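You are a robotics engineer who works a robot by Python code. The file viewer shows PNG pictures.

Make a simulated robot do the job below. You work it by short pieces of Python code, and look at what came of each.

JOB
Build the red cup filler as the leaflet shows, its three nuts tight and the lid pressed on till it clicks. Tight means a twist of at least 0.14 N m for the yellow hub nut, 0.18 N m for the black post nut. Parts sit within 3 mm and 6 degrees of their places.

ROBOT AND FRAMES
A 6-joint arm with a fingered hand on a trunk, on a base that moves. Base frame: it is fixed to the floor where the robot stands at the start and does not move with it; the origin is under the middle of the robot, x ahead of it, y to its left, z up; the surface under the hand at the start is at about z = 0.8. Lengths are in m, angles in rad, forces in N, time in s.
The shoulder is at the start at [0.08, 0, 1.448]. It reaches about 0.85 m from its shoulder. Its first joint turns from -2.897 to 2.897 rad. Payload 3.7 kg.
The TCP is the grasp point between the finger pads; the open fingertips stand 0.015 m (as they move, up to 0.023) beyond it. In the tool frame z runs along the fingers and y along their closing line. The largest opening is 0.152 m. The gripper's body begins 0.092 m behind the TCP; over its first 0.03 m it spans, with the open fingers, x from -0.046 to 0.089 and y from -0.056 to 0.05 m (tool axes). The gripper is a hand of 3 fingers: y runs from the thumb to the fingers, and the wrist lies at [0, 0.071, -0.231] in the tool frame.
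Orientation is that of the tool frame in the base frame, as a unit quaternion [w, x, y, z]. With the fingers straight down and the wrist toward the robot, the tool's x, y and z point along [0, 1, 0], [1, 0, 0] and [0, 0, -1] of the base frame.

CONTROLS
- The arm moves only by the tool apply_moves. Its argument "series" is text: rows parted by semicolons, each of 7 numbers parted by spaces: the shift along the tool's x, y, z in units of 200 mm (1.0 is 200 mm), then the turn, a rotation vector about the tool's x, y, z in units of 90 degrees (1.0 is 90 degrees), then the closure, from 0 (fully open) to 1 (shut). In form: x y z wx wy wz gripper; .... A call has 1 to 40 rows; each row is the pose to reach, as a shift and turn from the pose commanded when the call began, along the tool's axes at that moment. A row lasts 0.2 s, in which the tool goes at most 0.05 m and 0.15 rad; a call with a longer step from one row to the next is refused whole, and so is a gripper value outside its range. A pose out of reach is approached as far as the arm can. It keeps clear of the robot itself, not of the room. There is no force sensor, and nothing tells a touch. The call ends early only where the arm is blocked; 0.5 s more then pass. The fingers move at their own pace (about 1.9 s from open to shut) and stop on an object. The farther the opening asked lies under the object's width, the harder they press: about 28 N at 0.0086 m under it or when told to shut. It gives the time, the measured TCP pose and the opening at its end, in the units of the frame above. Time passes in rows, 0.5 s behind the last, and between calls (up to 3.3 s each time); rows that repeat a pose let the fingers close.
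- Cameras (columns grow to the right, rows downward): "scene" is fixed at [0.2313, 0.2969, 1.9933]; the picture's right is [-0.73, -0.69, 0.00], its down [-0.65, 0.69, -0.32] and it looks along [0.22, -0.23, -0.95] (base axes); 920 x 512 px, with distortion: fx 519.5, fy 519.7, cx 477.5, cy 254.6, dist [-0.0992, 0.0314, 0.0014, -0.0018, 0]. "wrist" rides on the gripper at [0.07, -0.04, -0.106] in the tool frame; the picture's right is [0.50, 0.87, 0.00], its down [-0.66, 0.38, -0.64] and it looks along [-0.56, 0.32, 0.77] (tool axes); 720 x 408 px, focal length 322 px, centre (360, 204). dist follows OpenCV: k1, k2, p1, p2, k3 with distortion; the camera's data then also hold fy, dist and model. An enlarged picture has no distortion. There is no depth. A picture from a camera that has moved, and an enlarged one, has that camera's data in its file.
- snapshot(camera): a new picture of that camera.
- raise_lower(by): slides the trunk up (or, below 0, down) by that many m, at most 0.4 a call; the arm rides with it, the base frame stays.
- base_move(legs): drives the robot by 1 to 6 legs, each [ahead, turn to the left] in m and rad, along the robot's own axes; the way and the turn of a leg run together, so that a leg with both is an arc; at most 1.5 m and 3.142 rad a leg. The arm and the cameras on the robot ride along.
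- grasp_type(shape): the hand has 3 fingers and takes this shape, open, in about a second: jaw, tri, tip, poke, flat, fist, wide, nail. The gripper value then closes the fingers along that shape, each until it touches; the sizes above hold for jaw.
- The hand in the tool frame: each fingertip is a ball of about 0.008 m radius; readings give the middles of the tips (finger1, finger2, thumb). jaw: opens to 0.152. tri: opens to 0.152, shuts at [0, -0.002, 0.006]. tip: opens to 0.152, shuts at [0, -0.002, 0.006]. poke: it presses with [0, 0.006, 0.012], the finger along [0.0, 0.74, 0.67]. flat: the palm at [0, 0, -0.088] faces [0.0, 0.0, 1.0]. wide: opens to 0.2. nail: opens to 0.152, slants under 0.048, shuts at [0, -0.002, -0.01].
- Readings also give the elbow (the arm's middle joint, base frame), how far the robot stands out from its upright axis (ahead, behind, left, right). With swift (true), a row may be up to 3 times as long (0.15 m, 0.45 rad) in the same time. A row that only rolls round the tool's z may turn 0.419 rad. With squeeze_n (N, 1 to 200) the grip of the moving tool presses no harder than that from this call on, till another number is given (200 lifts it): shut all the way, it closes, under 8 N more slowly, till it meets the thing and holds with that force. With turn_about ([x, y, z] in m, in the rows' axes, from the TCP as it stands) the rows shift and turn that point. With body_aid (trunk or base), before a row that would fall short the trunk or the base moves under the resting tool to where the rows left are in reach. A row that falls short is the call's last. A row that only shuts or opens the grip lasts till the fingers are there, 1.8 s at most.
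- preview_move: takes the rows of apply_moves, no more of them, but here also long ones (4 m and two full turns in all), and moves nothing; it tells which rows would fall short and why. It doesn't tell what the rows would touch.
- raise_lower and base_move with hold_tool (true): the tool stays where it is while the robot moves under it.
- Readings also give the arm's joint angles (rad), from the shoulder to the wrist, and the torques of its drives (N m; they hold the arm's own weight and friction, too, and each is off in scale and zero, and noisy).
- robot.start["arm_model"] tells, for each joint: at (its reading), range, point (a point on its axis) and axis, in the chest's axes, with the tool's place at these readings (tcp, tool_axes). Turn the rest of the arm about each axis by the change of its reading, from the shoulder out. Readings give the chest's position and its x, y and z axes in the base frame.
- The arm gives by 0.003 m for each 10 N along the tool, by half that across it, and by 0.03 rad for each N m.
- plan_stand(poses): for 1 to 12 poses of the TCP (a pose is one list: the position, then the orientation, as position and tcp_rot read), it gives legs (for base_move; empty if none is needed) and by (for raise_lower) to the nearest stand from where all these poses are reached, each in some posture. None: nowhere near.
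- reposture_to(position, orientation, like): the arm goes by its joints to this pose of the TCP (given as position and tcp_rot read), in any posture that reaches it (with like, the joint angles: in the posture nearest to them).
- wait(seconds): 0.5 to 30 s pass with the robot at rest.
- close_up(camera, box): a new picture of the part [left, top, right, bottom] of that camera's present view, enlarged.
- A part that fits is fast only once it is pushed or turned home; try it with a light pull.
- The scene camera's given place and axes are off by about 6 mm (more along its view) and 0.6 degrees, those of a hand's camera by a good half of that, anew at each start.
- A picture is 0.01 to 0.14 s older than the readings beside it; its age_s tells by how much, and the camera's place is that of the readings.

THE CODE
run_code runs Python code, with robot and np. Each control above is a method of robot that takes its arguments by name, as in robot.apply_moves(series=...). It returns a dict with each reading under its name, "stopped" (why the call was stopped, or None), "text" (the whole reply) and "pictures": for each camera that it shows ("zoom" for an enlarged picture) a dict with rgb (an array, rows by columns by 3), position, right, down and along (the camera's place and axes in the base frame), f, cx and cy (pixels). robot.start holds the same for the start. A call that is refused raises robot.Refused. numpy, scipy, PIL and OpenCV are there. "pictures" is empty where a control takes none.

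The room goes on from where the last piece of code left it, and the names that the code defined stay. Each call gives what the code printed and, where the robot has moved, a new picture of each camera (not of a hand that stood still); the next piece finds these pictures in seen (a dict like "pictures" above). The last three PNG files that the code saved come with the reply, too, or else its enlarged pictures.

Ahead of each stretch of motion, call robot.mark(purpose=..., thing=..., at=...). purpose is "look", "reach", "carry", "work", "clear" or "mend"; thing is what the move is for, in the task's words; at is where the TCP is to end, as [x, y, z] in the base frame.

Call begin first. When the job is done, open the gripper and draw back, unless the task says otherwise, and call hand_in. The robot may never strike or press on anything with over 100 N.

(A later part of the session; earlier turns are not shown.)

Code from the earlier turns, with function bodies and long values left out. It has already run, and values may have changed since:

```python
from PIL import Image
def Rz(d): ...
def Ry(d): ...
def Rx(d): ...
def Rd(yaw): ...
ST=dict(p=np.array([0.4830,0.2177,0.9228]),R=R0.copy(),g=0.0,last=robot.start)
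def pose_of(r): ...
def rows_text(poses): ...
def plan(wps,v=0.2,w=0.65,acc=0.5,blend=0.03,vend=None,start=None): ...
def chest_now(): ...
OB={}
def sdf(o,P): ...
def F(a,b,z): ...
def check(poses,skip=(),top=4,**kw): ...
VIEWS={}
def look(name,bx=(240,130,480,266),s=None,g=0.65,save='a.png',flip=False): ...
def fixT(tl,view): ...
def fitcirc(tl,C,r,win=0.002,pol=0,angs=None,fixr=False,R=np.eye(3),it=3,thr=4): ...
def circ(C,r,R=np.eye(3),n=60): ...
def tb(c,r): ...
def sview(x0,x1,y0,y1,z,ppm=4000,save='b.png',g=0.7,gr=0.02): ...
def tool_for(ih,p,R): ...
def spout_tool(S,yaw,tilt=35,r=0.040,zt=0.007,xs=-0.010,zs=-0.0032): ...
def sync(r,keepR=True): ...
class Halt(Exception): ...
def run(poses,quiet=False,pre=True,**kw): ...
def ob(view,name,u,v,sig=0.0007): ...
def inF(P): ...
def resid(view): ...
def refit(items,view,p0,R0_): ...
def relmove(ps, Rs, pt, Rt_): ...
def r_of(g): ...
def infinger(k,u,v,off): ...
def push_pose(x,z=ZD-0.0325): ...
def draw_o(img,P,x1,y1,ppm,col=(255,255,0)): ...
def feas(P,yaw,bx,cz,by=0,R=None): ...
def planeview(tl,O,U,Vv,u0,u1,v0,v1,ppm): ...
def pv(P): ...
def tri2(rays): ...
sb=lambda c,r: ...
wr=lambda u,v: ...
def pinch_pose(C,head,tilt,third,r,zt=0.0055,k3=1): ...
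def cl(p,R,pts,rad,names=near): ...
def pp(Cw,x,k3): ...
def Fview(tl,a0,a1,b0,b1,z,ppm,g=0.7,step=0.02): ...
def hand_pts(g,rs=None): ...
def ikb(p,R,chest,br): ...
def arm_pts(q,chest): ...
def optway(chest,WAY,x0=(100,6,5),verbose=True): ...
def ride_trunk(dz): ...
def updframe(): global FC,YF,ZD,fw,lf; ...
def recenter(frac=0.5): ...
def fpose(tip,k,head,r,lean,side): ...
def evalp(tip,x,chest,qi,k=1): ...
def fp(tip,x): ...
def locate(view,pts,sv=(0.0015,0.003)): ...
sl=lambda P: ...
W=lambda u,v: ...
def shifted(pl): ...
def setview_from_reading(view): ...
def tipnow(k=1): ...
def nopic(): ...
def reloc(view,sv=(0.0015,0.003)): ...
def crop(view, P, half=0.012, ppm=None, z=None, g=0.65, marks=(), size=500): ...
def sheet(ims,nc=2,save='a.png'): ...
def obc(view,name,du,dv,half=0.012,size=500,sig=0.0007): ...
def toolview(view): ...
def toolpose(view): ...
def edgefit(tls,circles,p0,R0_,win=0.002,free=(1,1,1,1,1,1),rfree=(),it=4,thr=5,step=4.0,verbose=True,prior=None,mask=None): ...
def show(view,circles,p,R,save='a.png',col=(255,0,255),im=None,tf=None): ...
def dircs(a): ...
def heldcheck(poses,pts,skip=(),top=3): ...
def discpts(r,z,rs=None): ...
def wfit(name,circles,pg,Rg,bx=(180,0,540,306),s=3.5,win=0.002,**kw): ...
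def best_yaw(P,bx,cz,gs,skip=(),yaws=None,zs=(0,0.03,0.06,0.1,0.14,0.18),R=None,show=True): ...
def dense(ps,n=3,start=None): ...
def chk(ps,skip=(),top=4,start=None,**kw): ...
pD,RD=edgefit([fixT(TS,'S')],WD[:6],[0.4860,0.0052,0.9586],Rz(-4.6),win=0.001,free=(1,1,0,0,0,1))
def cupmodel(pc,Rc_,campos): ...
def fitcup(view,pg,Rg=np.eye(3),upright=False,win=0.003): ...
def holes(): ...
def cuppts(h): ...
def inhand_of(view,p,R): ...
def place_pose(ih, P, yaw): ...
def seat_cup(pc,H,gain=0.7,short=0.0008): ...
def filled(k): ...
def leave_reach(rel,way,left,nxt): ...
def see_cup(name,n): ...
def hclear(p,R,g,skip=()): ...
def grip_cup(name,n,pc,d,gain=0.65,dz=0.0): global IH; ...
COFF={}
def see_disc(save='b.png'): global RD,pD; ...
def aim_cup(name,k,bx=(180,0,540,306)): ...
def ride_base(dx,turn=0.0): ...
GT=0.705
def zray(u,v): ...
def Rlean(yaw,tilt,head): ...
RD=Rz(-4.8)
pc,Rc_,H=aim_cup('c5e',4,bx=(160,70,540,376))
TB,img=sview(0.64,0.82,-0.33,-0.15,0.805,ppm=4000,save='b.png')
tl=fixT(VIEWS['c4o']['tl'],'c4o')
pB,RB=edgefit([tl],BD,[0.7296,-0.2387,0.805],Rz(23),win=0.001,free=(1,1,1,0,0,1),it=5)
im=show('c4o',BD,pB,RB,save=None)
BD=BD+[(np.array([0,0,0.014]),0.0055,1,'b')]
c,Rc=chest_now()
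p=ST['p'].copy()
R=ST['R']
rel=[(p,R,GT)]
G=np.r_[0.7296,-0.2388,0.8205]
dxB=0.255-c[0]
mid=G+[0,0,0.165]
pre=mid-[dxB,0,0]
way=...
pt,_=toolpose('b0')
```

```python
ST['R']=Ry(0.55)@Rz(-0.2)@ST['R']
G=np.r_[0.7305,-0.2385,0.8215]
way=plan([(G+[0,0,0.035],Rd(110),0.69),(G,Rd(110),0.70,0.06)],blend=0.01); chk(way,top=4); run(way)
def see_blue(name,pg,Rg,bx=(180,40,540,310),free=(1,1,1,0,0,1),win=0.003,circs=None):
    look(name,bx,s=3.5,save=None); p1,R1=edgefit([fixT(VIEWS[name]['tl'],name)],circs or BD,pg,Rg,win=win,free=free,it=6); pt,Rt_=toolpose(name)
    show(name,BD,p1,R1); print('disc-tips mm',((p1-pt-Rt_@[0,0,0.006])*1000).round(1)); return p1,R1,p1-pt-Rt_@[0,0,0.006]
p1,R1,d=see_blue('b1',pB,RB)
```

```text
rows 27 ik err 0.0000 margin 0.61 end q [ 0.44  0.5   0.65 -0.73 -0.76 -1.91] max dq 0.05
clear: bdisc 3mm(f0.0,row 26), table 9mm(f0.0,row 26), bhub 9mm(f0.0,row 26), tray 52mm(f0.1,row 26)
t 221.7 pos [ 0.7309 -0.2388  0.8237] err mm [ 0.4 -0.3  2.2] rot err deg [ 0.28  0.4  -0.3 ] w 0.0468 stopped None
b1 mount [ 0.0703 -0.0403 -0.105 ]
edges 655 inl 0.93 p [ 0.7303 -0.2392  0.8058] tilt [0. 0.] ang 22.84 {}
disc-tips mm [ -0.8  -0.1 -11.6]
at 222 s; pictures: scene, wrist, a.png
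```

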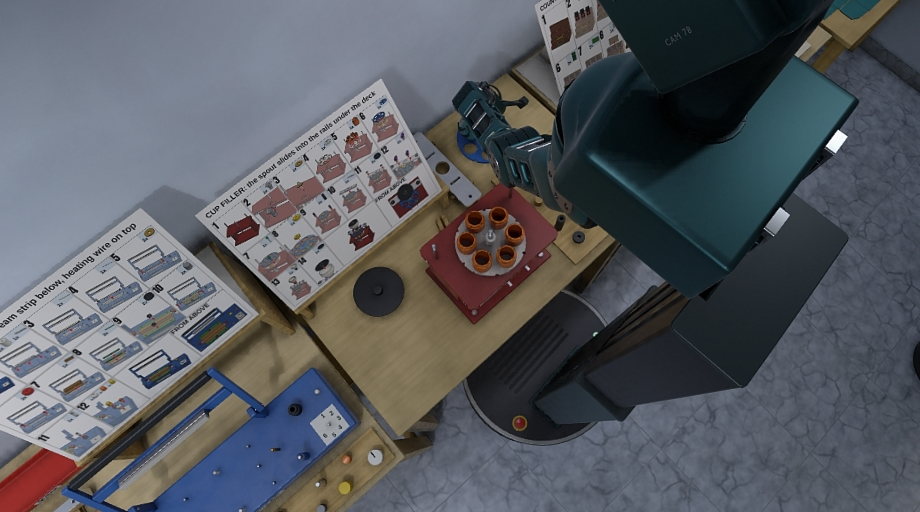

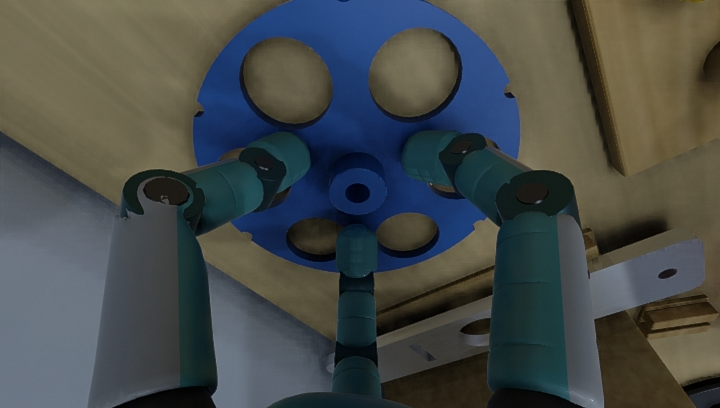

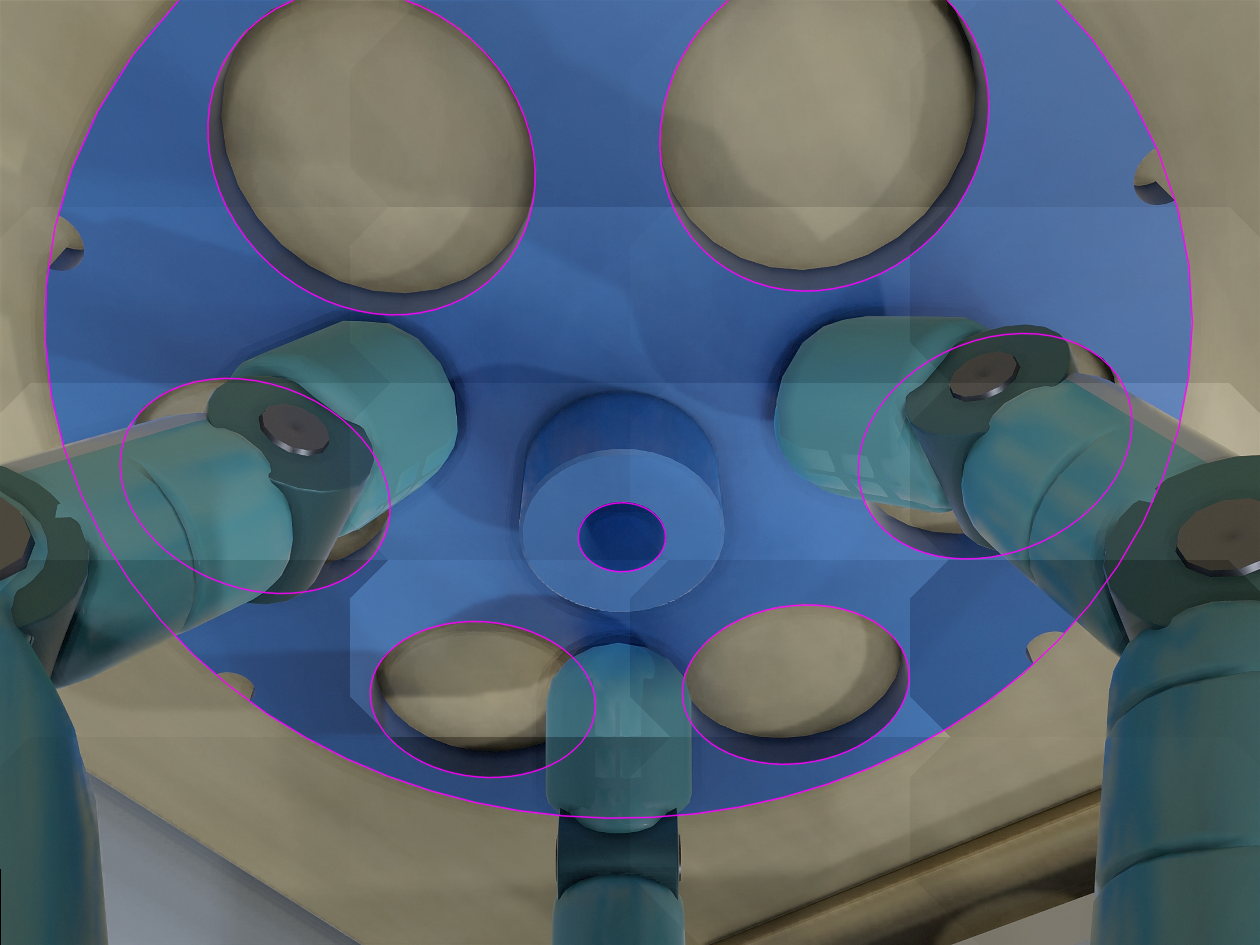

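```python
pg=ST['p']+[-0.0004,0,-0.0027]
r=run([(pg,ST['R'],0.74),(pg,ST['R'],1.0)],squeeze_n=20); print(r['fingertips'])
p1,R1,d=see_blue('b2',p1,R1,free=(1,1,1,1,1,1))
OB.pop('bdisc');OB.pop('bhub'); IH=inhand_of('b2',p1,R1); print(IH[0])
p=ST['p'].copy(); dxB=-0.19
top=np.array([0.70,-0.17,1.03])
ps=plan([(p+[0,0,0.06],None,1.0,0.12),(p+[-0.005,0.01,0.13],Rd(114),1.0),(np.array([0.715,-0.215,1.02]),Rd(118),1.0)],v=0.2,acc=0.4)
chk([(a,b,0.77) for a,b,_ in ps],skip=('table',),top=4,start=(p,ST['R'],0.77)); heldcheck(ps,discpts(0.074,IH[0][2]+0.006),skip=('table',),top=4)
for t in (0.25,0.5,0.75,1):
    a=(ps[-1][0]+[dxB*t,0,0],ps[-1][1],0.77); check([a],dxy=(dxB*t,0),top=2); P=discpts(0.074,0.021)@a[1].T+a[0]; print(sorted([(round(sdf(o,P).min()*1000),n) for n,o in OB.items()])[:2])
```

```text
t 223.0 pos [ 0.7303 -0.2385  0.8218] err mm [0.2 0.  3. ] rot err deg [ 0.05  0.36 -0.3 ] w 0.0209 stopped None
[[0.0178, 0.0107, 0.0075], [-0.0168, 0.0097, 0.0059], [-0.0003, -0.0191, 0.0069]]
b2 mount [ 0.0706 -0.0405 -0.1058]
edges 668 inl 0.94 p [ 0.7298 -0.2385  0.8055] tilt [-0.04 -0.07] ang 22.87 {}
disc-tips mm [ -0.3   0.2 -10.9]
[0.0002 0.0002 0.0169]
rows 27 ik err 0.0000 margin 0.44 end q [ 0.42  0.31  1.75 -0.41 -1.49 -2.56] max dq 0.06
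clear: tray 58mm(f0.1,row 0), postR 61mm(forearm,row 3), ynut 63mm(f0.1,row 0), hopper 70mm(cam,row 0)
held: tray 29mm(row 0), ynut 41mm(row 1), bridge 46mm(row 1), wall 52mm(row 0)
rows 1 ik err 0.0000 margin 0.44 end q [ 0.42  0.31  1.75 -0.41 -1.49 -2.56] max dq 0.00
clear: postC 112mm(forearm,row 0), ct4 113mm(forearm,row 0)
[(78, 'deck'), (85, 'hopper')]
rows 1 ik err 0.0000 margin 0.44 end q [ 0.42  0.31  1.75 -0.41 -1.49 -2.56] max dq 0.00
clear: deck 106mm(f0.0,row 0), postR 107mm(f0.1,row 0)
[(57, 'deck'), (67, 'postR')]
rows 1 ik err 0.0000 margin 0.44 end q [ 0.42  0.31  1.75 -0.41 -1.49 -2.56] max dq 0.00
clear: postR 88mm(f1.1,row 0), deck 88mm(f1.0,row 0)
[(43, 'postR'), (51, 'deck')]
rows 1 ik err 0.0000 margin 0.44 end q [ 0.42  0.31  1.75 -0.41 -1.49 -2.56] max dq 0.00
clear: postR 65mm(f1.1,row 0), hopper 86mm(f2.0,row 0)
[(34, 'postR'), (52, 'deck')]
at 223 s; pictures: scene, wrist, a.png
```

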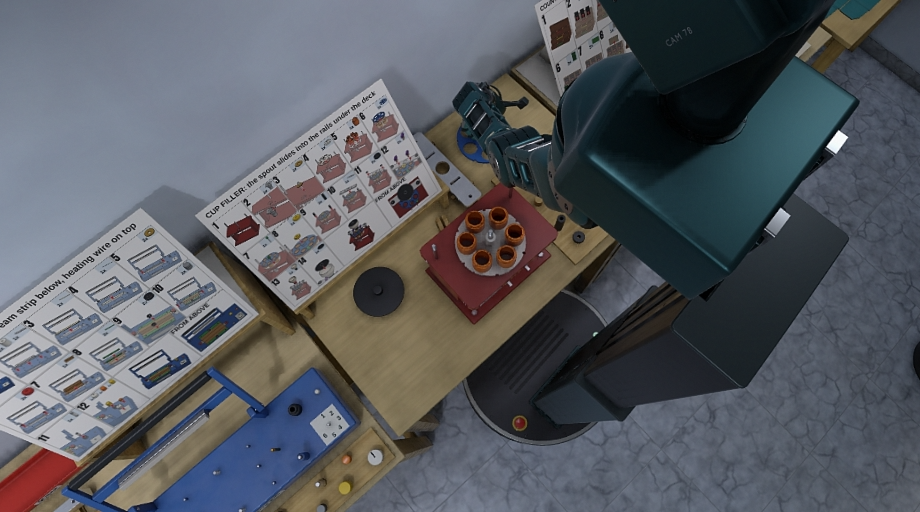

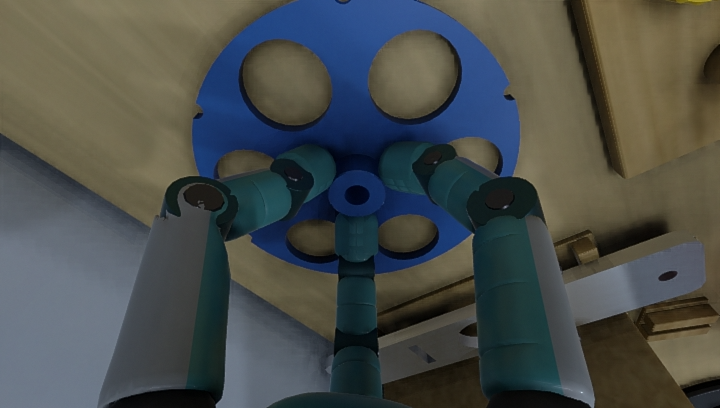

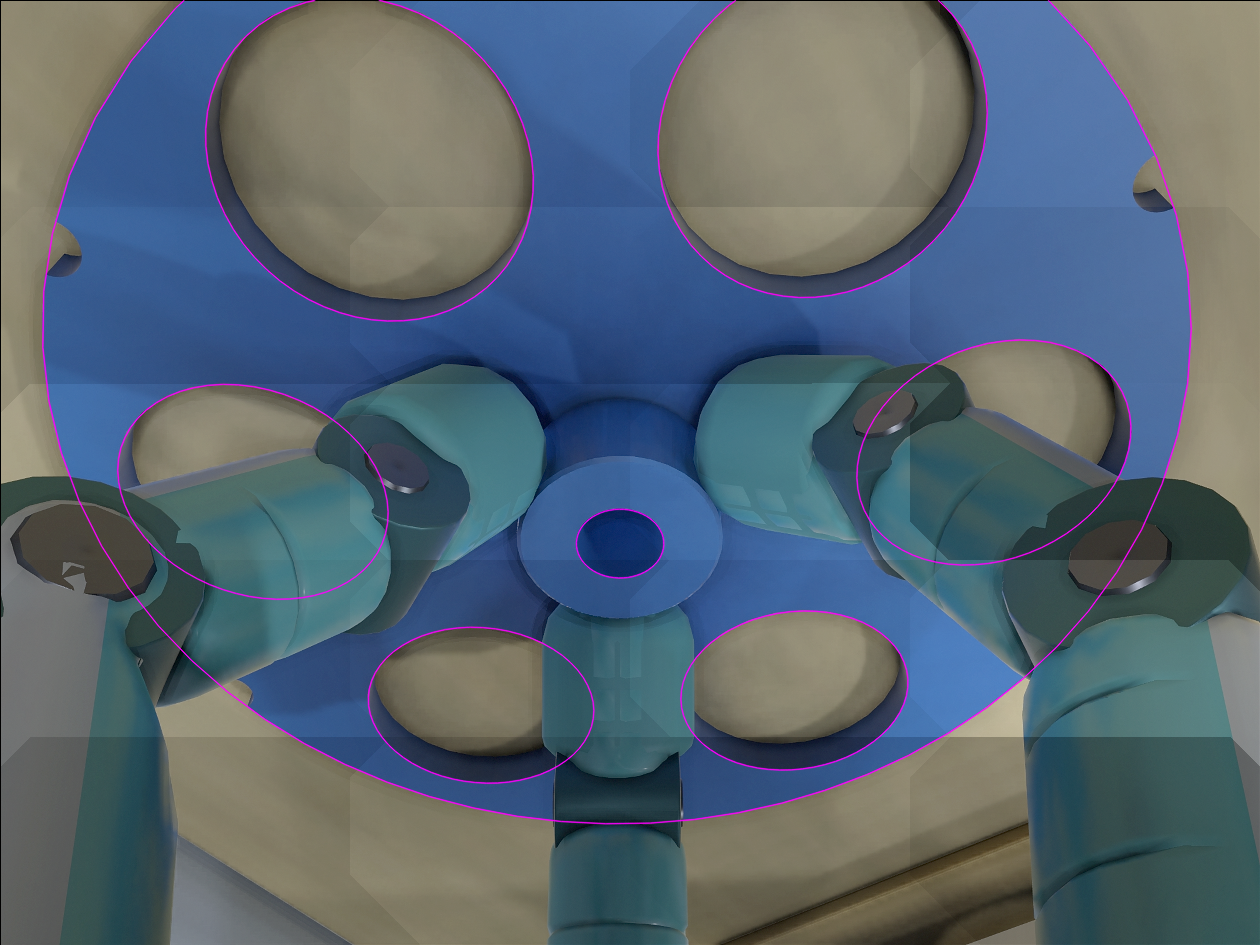

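```python
robot.mark(purpose='carry',thing='blue disc',at=[float(v) for v in F(0,0,1.0095)])
r=run(ps); print(r['fingertips'])
pt,Rt_=pose_of(r)
p1,R1,d=see_blue('b3',pt+Rt_@IH[0],Rt_@IH[1],free=(1,1,1,1,1,1)); IH=inhand_of('b3',p1,R1); print(IH[0],np.degrees(IH[1][:2,2]))
```

```text
t 225.3 pos [ 0.7178 -0.2153  1.0225] err mm [ 2.8 -0.3  2.5] rot err deg [-0.19  0.31  0.13] w 0.0204 stopped None
[[0.0158, 0.0096, 0.0058], [-0.0147, 0.0087, 0.0046], [-0.0004, -0.0179, 0.0056]]
b3 mount [ 0.0716 -0.0399 -0.105 ]
edges 642 inl 0.95 p [ 0.7156 -0.2157  1.0063] tilt [-0.4  -1.39] ang 32.44 {}
disc-tips mm [ -0.9  -0.3 -10.1]
[0.0008 0.0001 0.0161] [ 1.3894 -1.0201]
at 225 s; pictures: scene, wrist, a.png
```

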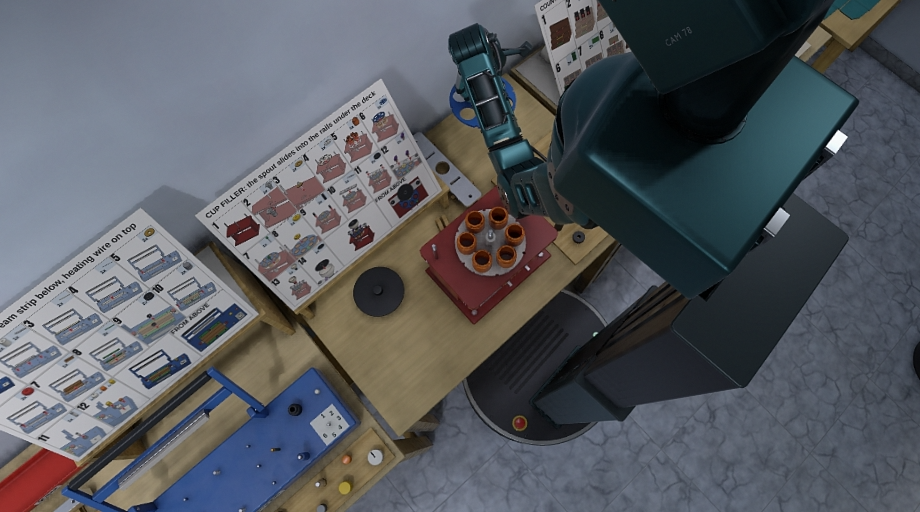

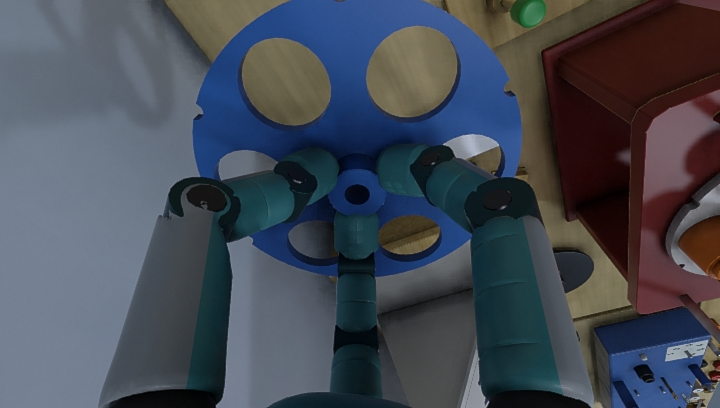

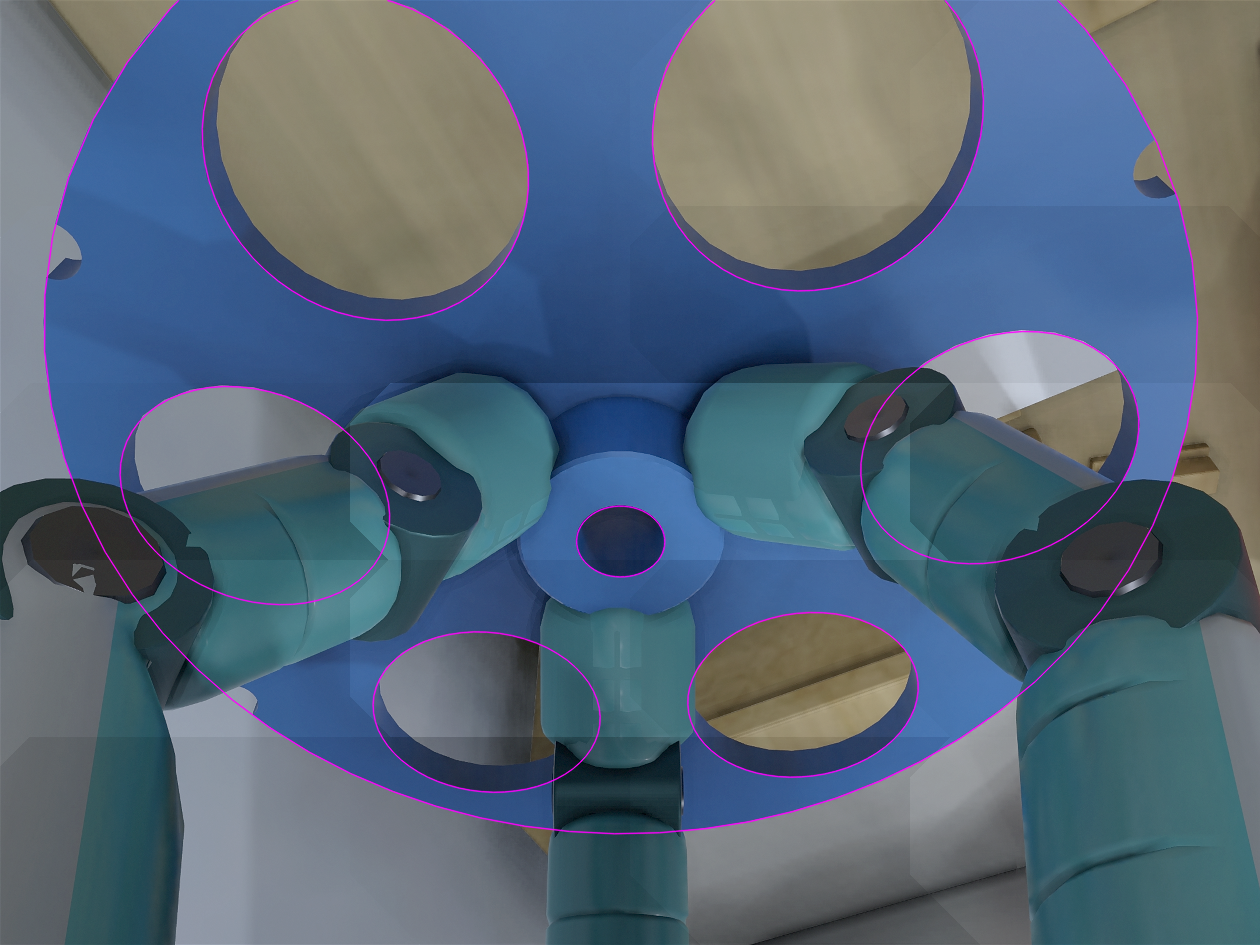

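```python
ride_base(-0.222)
see_disc(None); ang=np.degrees(np.arctan2(RD[1,0],RD[0,0]))
tgt=np.array([0.4858,0.0053,1.0176+0.006+0.007]); RT=Rz(ang+60)
pp_,Rp=tool_for(IH,tgt,RT); print(pp_,np.degrees(np.arctan2(Rp[1,1],Rp[0,1]))); p=ST['p'].copy()
ps=plan([(np.array([0.487,-0.19,1.062]),Rz(-17)@Rp,1.0),(pp_+[0,0,0.016],Rp,1.0),(pp_,Rp,1.0,0.05)],v=0.18,acc=0.4,blend=0.02)
chk([(a,b,0.8) for a,b,_ in ps],top=4,start=(p,ST['R'],0.8)); heldcheck(ps,discpts(0.074,IH[0][2]+0.006),top=4)
print(robot.preview_move(series=rows_text(ps))['text'][:60]); nopic()
```

```text
t 227.5 pos [ 0.5003 -0.2167  1.0229] err mm [5.5 1.2 4.4] rot err deg [-0.11  0.47 -0.11] w 0.0204 stopped None
chest [0.03   0.0004 1.4716] [0.0304, -0.0002, 0.006]
edges 540 inl 1.00 p [0.4855 0.0053 0.9586] tilt [0. 0.] ang -6.17 {}
 cup 1 [-0.5 -0.2] 14.85 1.0
 cup 3 [0.2 0.2] 14.87 1.0
 cup 5 [-0.2  0.4] 14.87 1.0
 cup 2 [-0.2  0.7] 14.88 1.0
 cup 0 [-0.3  0.1] 14.87 1.0
 cup 4 [-0.2 -0.4] 14.88 1.0
[0.4865 0.0064 1.0467] 139.45369892385972
rows 33 ik err 0.0000 margin 0.25 end q [-0.17  0.19  2.04 -0.55 -1.72 -2.49] max dq 0.03
clear: postC 20mm(f1.0,row 32), postR 33mm(f2.0,row 15), ct1 44mm(f1.0,row 32), ct2 45mm(f1.0,row 32)
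held: postC 6mm(row 10), postR 13mm(row 2), ct2 30mm(row 10), ct1 30mm(row 10)
every row is in reach
fingertips at the last pose, as now be
at 228 s; pictures: scene, wrist, x.png
```

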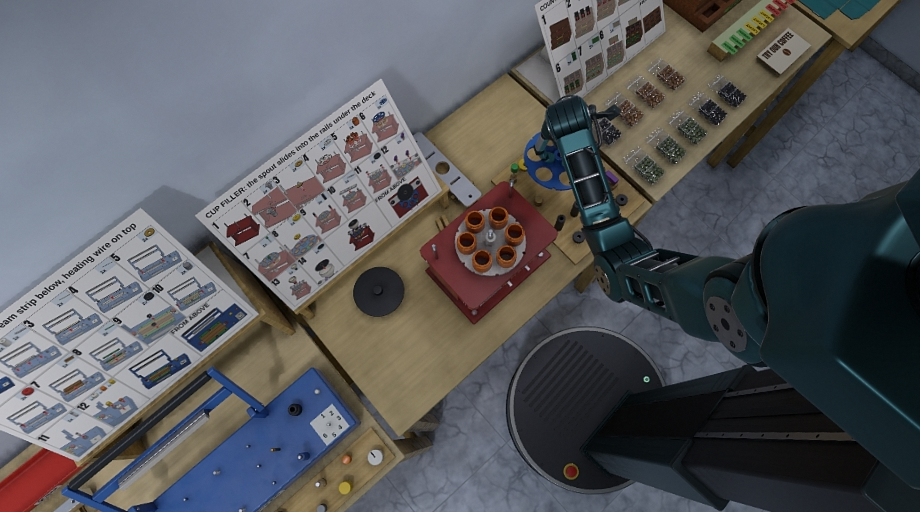

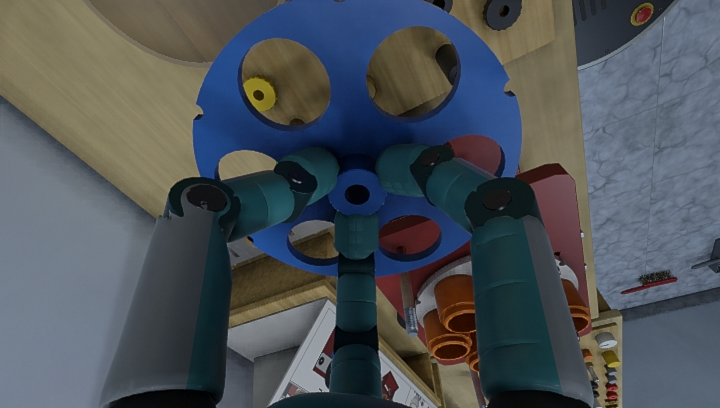

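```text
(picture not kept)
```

```python
ST['p']=ST['p']+[0.0055,0.001,0.003]
ps=plan([(np.array([0.487,-0.19,1.064]),Rz(-17)@Rp,1.0),(pp_+[0,0,0.017],Rp,1.0),(pp_+[0,0,0.001],Rp,1.0,0.05)],v=0.18,acc=0.4,blend=0.02)
heldcheck(ps,discpts(0.074,IH[0][2]+0.006),top=2); r=run(ps)
def cupcircs(): return [(np.r_[0.05*dircs(60*j)[:2]+COFF[j],0.034],0.0149,1,'c') for j in COFF]
def aim_blue(name):
    pt,Rt_=pose_of(ST['last'])
    p1,R1,d=see_blue(name,pt+Rt_@IH[0],Rt_@IH[1],free=(1,1,1,1,1,1),bx=(180,0,540,306))
    tl=fixT(VIEWS[name]['tl'],name)
    pw,Rw=edgefit([tl],cupcircs(),pD,RD,win=0.003,free=(1,1,1,0,0,1),it=6,mask=lambda I:(I[:,:,0]>I[:,:,2]*1.15).mean(1)>0.9)
    im=show(name,BD,p1,R1,save=None); show(name,cupcircs(),pw,Rw,col=(0,255,255),im=im)
    TS,img=sview(0.39,0.58,-0.09,0.10,p1[2],ppm=4000,save=None,gr=0)
    p4,R4=edgefit([fixT(TS,'S')],[(c,r,1,g) for c,r,_,g in BD[:6]],p1-(pw-pD),R1,win=0.0007,free=(1,1,0,0,0,1))
    for ci in BD[:7]: draw_o(img,p4+circ(ci[0],ci[1])@R4.T,0.58,0.10,4000,(255,0,255))
    Image.fromarray(img).save('b.png')
    print('blue in frame terms',p1-(pw-pD),'scene',p4,'ang rel',np.degrees(np.arctan2(R1[1,0],R1[0,0])-np.arctan2(Rw[1,0],Rw[0,0])))
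    return p1-(pw-pD),R1,p4
pb,Rb,p4=aim_blue('b4')
```

```text
held: postC 7mm(row 10), postR 14mm(row 2)
t 230.2 pos [0.4849 0.0042 1.0481] err mm [-1.6 -2.2  0.4] rot err deg [-0.01  0.34  0.2 ] w 0.0205 stopped None
b4 mount [ 0.0696 -0.0395 -0.1051]
edges 701 inl 0.94 p [0.4846 0.0043 1.0317] tilt [-0.12  0.34] ang 53.99 {}
disc-tips mm [ -0.5  -0.8 -10.1]
edges 153 inl 1.00 p [0.4869 0.0059 0.9584] tilt [0. 0.] ang -6.22 {}
edges 202 inl 0.71 p [0.4833 0.0033 1.0319] tilt [-0.12  0.34] ang 54.09 {}
blue in frame terms [0.4832 0.0037 1.0319] scene [0.4833 0.0033 1.0319] ang rel 60.20072623328873
at 230 s; pictures: scene, wrist, a.png, b.png
```

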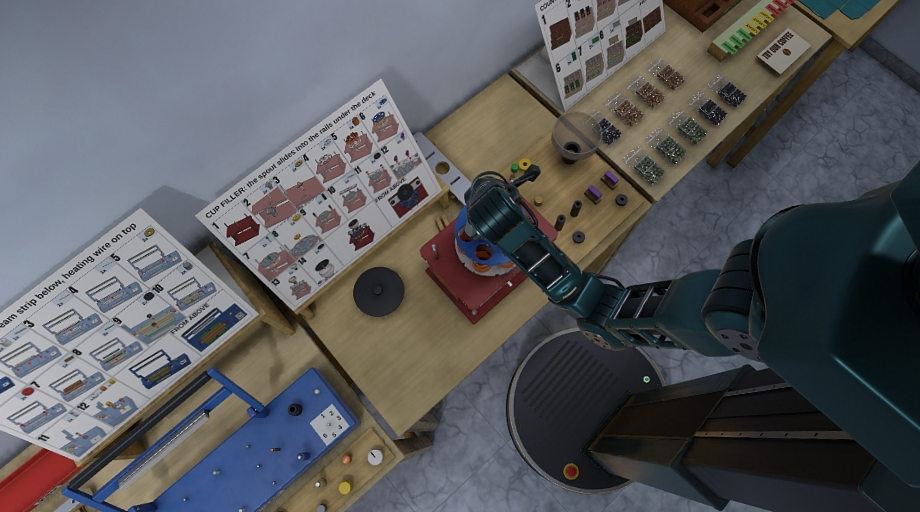

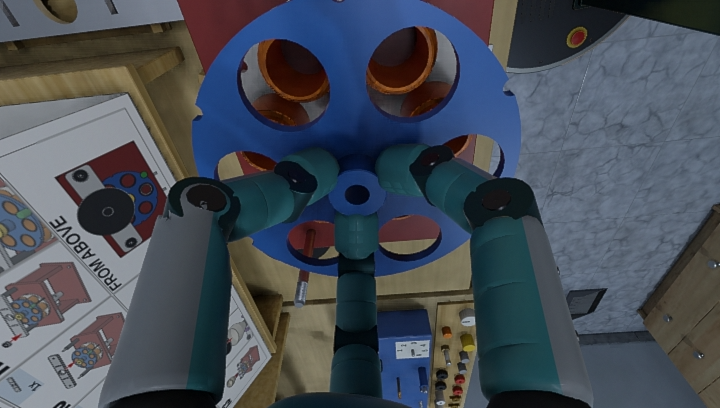

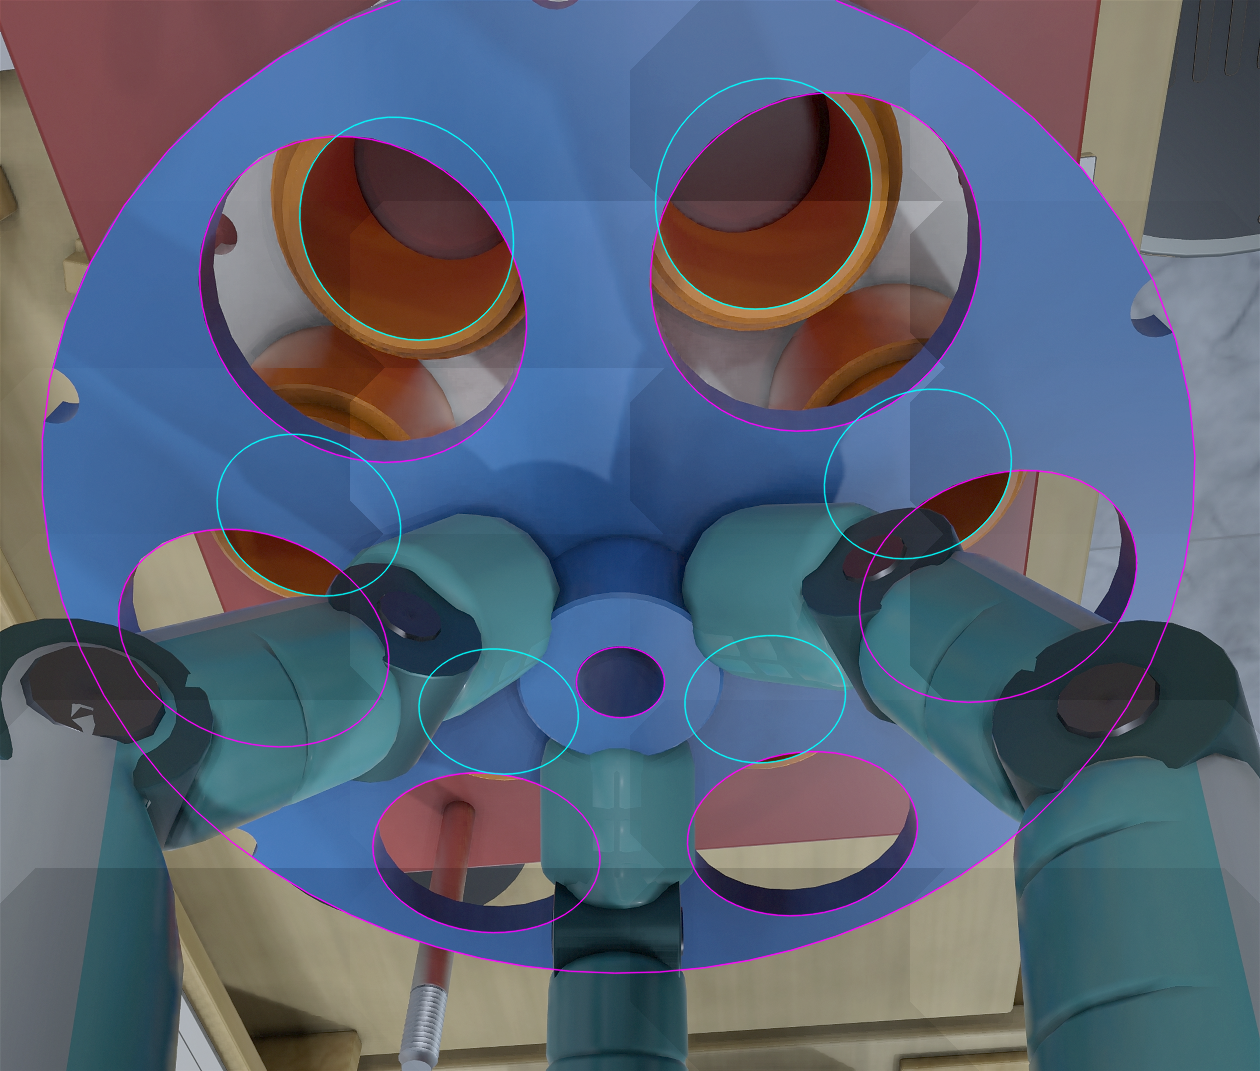

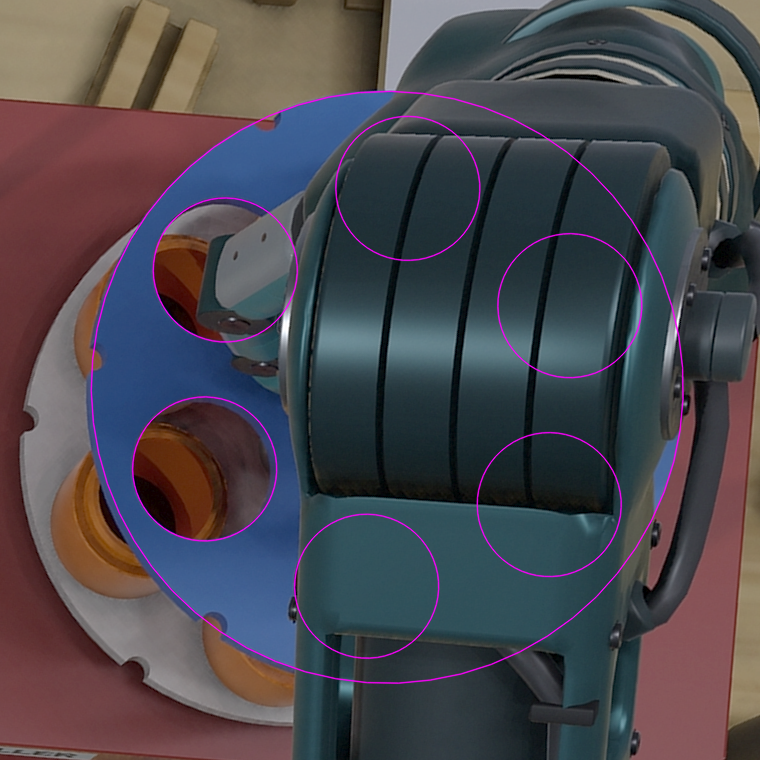

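```python
ps=plan([(ST['p']+[0.0024,0.0013,-0.0045],Rx(0.25)@ST['R'],1.0)],v=0.015); r=run(ps)
pb,Rb,p4=aim_blue('b5')
```

```text
t 231.1 pos [0.4879 0.0081 1.0436] err mm [-1.   0.4  0.4] rot err deg [-0.26  0.34  0.1 ] w 0.0206 stopped None
b5 mount [ 0.072  -0.0408 -0.1059]
edges 707 inl 0.94 p [0.4867 0.0057 1.0282] tilt [-0.27  0.48] ang 54.06 {}
disc-tips mm [ -0.6  -0.8 -10. ]
edges 159 inl 1.00 p [0.4864 0.0053 0.9595] tilt [0. 0.] ang -6.25 {}
edges 194 inl 0.70 p [0.4857 0.0053 1.0273] tilt [-0.27  0.48] ang 54.09 {}
blue in frame terms [0.4858 0.0057 1.0273] scene [0.4857 0.0053 1.0273] ang rel 60.30912157969217
at 231 s; pictures: scene, wrist, a.png, b.png
```

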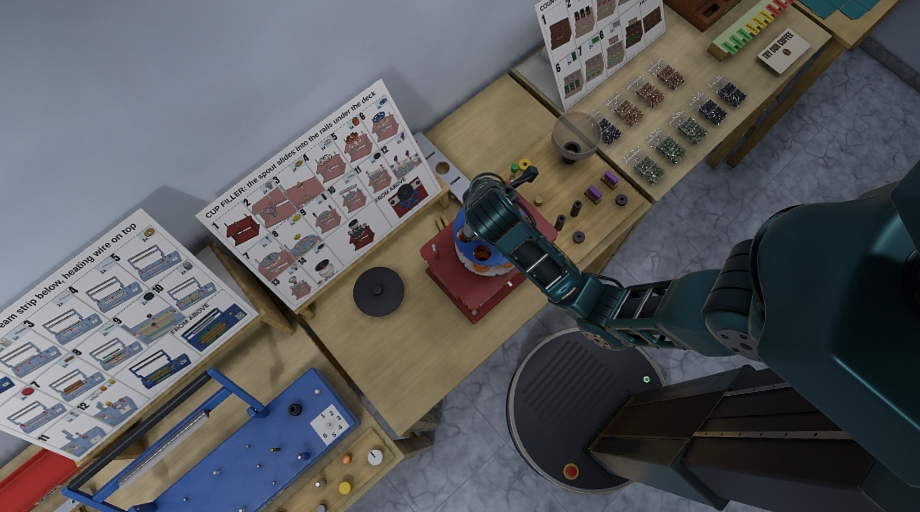

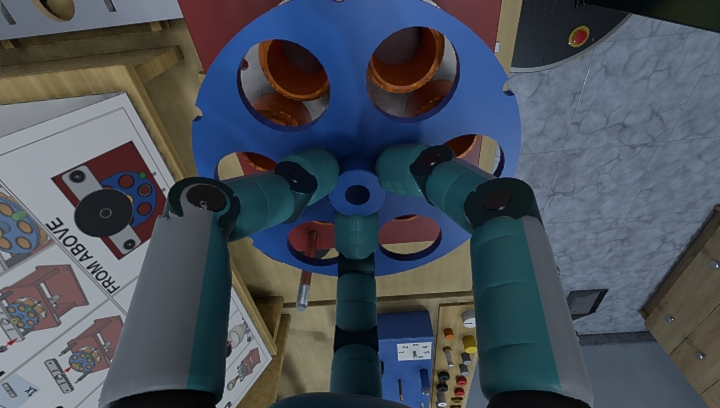

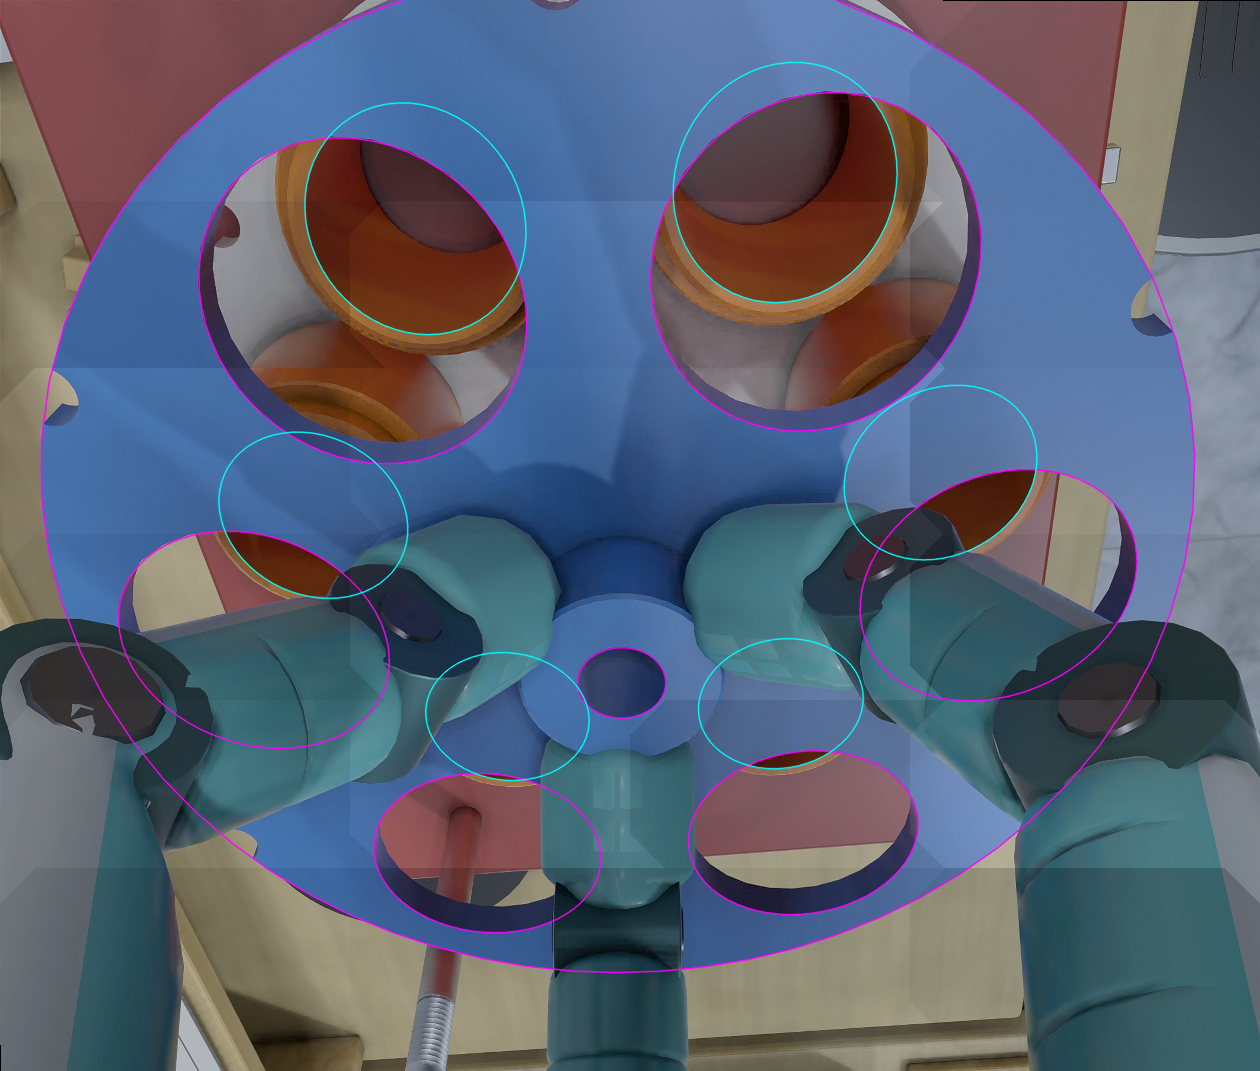

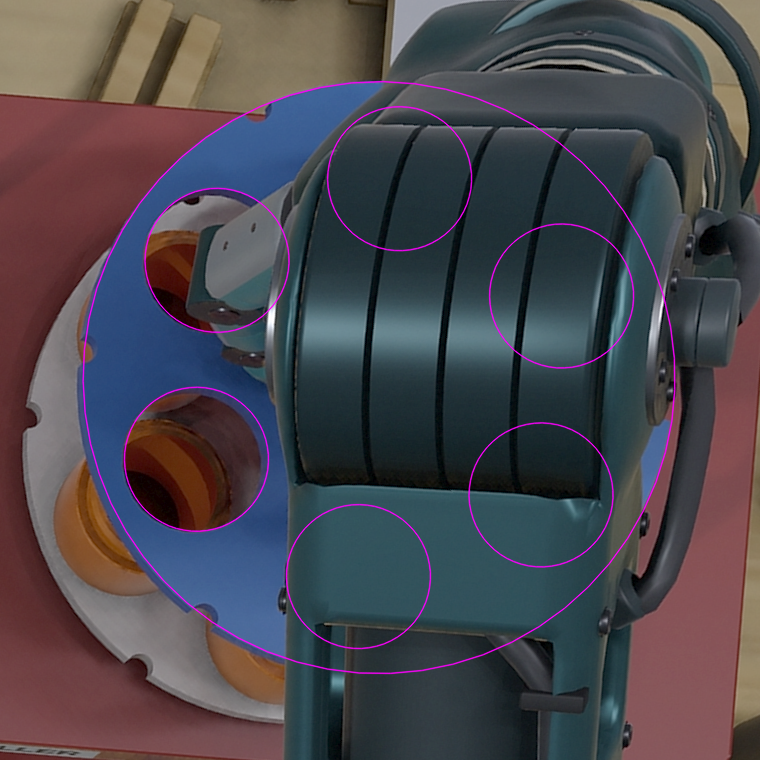

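```python
p=ST['p'].copy(); e0=pose_of(ST['last'])[0]-p
r=run(plan([(p+[0.0002,0,-0.009],None,1.0)],v=0.02)); print(r['joint torques'])
e=pose_of(r)[0]-ST['p']
if e[2]-e0[2]<0.0025:
    r=run(plan([(p+[0.0002,0,1.0006-1.0273],None,1.0)],v=0.035)); print(r['joint torques'])
pb,Rb,p4=aim_blue('b6')
```

```text
t 232.2 pos [0.489  0.006  1.0353] err mm [-0.1 -1.7  1.1] rot err deg [-0.36  0.29  0.1 ] w 0.0206 stopped None
[-1.1, 11.36, 1.08, 3.23, -0.66, 0.49, 0.13]
t 233.3 pos [0.4874 0.0076 1.016 ] err mm [-1.7 -0.1 -0.5] rot err deg [-0.36  0.29  0.1 ] w 0.0206 stopped None
[-1.28, 10.74, 1.26, 3.28, -0.64, 0.52, 0.16]
b6 mount [ 0.0706 -0.042  -0.1048]
edges 680 inl 0.91 p [0.4879 0.0053 0.9995] tilt [-0.07  0.79] ang 54.04 {}
disc-tips mm [ -0.6  -0.8 -10. ]
edges 203 inl 0.58 p [0.4865 0.0043 0.9591] tilt [0. 0.] ang -5.84 {}
edges 223 inl 0.73 p [0.487  0.0052 0.999 ] tilt [-0.07  0.79] ang 54.18 {}
blue in frame terms [0.4869 0.0062 0.999 ] scene [0.487  0.0052 0.999 ] ang rel 59.87978673864497
at 233 s; pictures: scene, wrist, a.png, b.png
```

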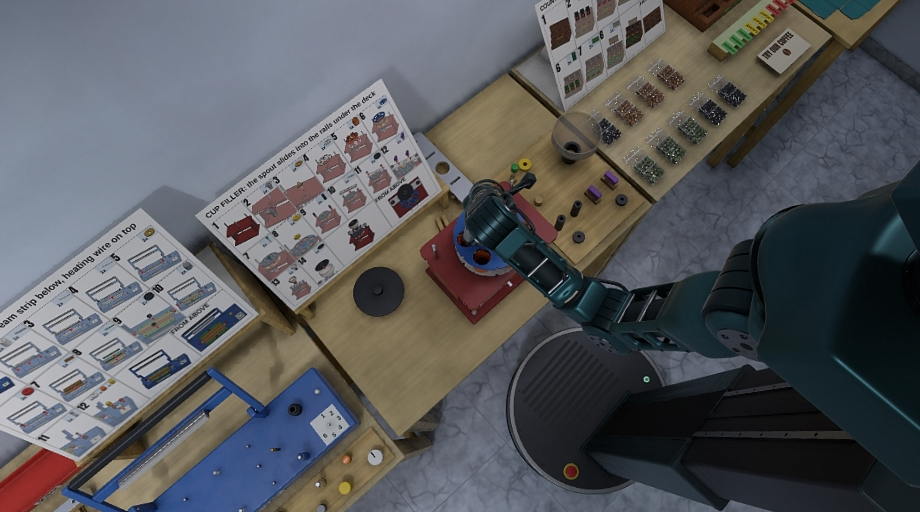

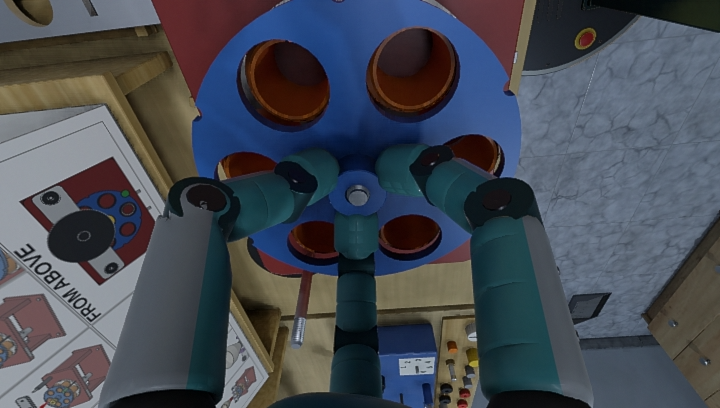

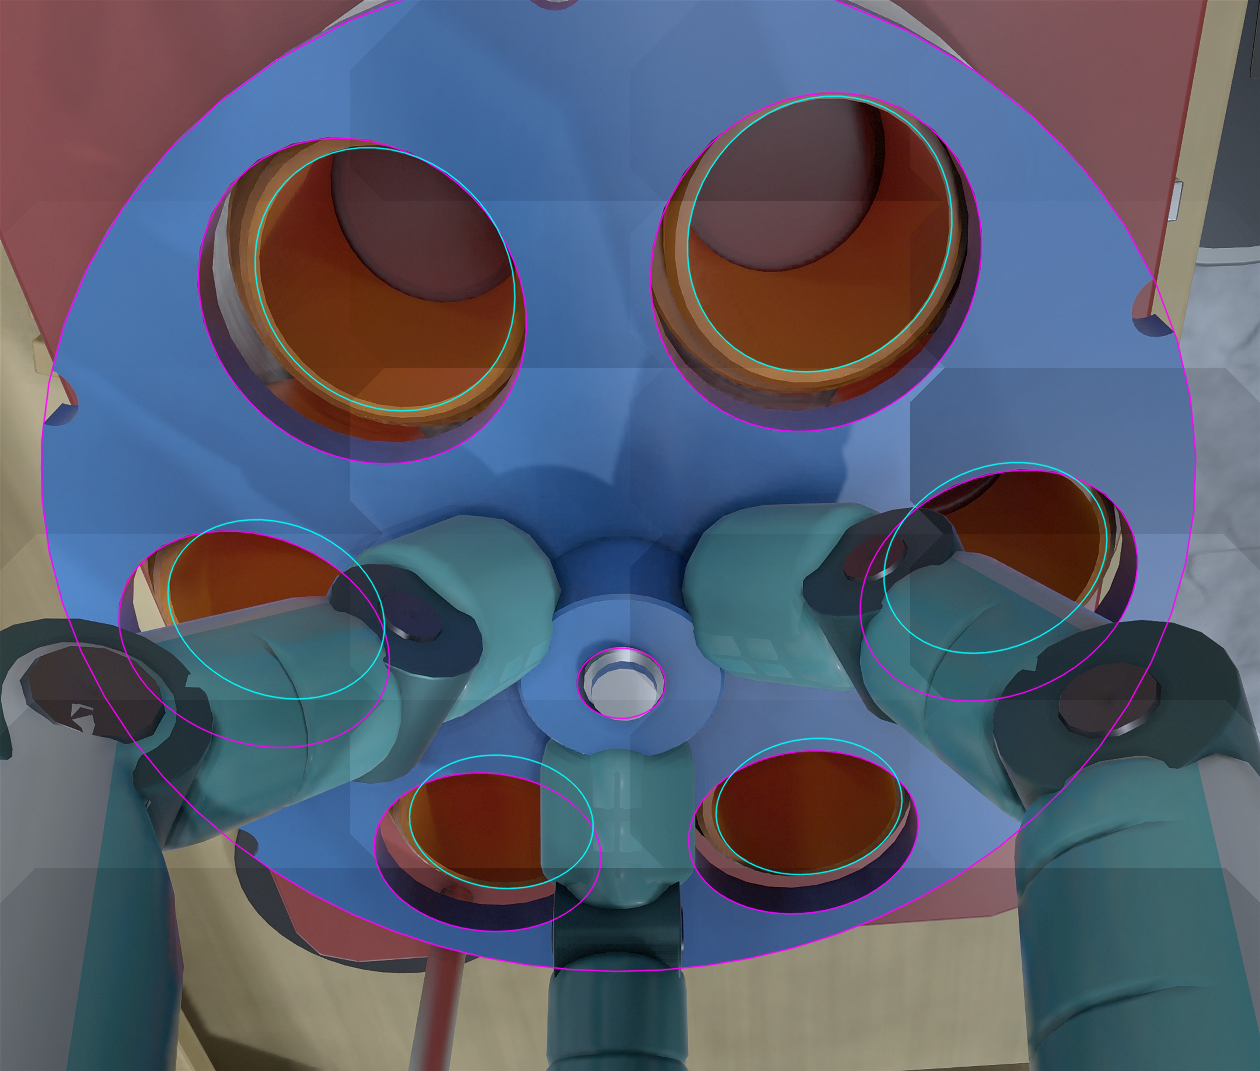

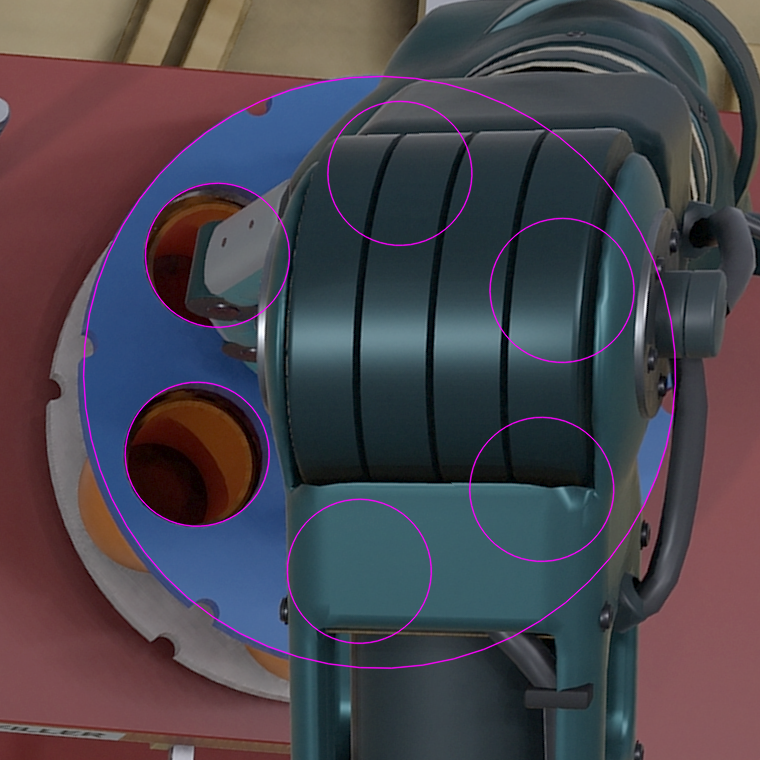

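```python
p=ST['p'].copy(); Rn=Rx(0.6)@ST['R']
ps=[(p+[-0.0009,-0.0002,0],Rn,1.0)]+plan([(p+[-0.0009,-0.0002,-0.0066],Rn,1.0)],v=0.012,start=(p+[-0.0009,-0.0002,0],Rn,1.0))
r=run(ps); print(r['joint torques'],r['fingertips'])
pb,Rb,p4=aim_blue('b7')
```

```text
t 234.6 pos [0.4863 0.0063 1.0098] err mm [-1.9 -1.2 -0.1] rot err deg [-0.45  0.27  0.1 ] w 0.0206 stopped None
[-1.26, 10.69, 1.35, 3.13, -0.63, 0.53, 0.1] [[0.0158, 0.0096, 0.0058], [-0.0147, 0.0087, 0.0046], [-0.0004, -0.0179, 0.0056]]
b7 mount [ 0.0701 -0.0413 -0.1062]
edges 673 inl 0.92 p [0.4865 0.0054 0.9948] tilt [-0.03  0.13] ang 54.09 {}
disc-tips mm [ -0.6  -0.7 -10.1]
edges 393 inl 0.97 p [0.4864 0.0054 0.9589] tilt [0. 0.] ang -6.17 {}
edges 239 inl 0.76 p [0.4856 0.0049 0.9945] tilt [-0.03  0.13] ang 54.13 {}
blue in frame terms [0.4856 0.0053 0.9945] scene [0.4856 0.0049 0.9945] ang rel 60.260435183142235
at 235 s; pictures: scene, wrist, a.png, b.png
```

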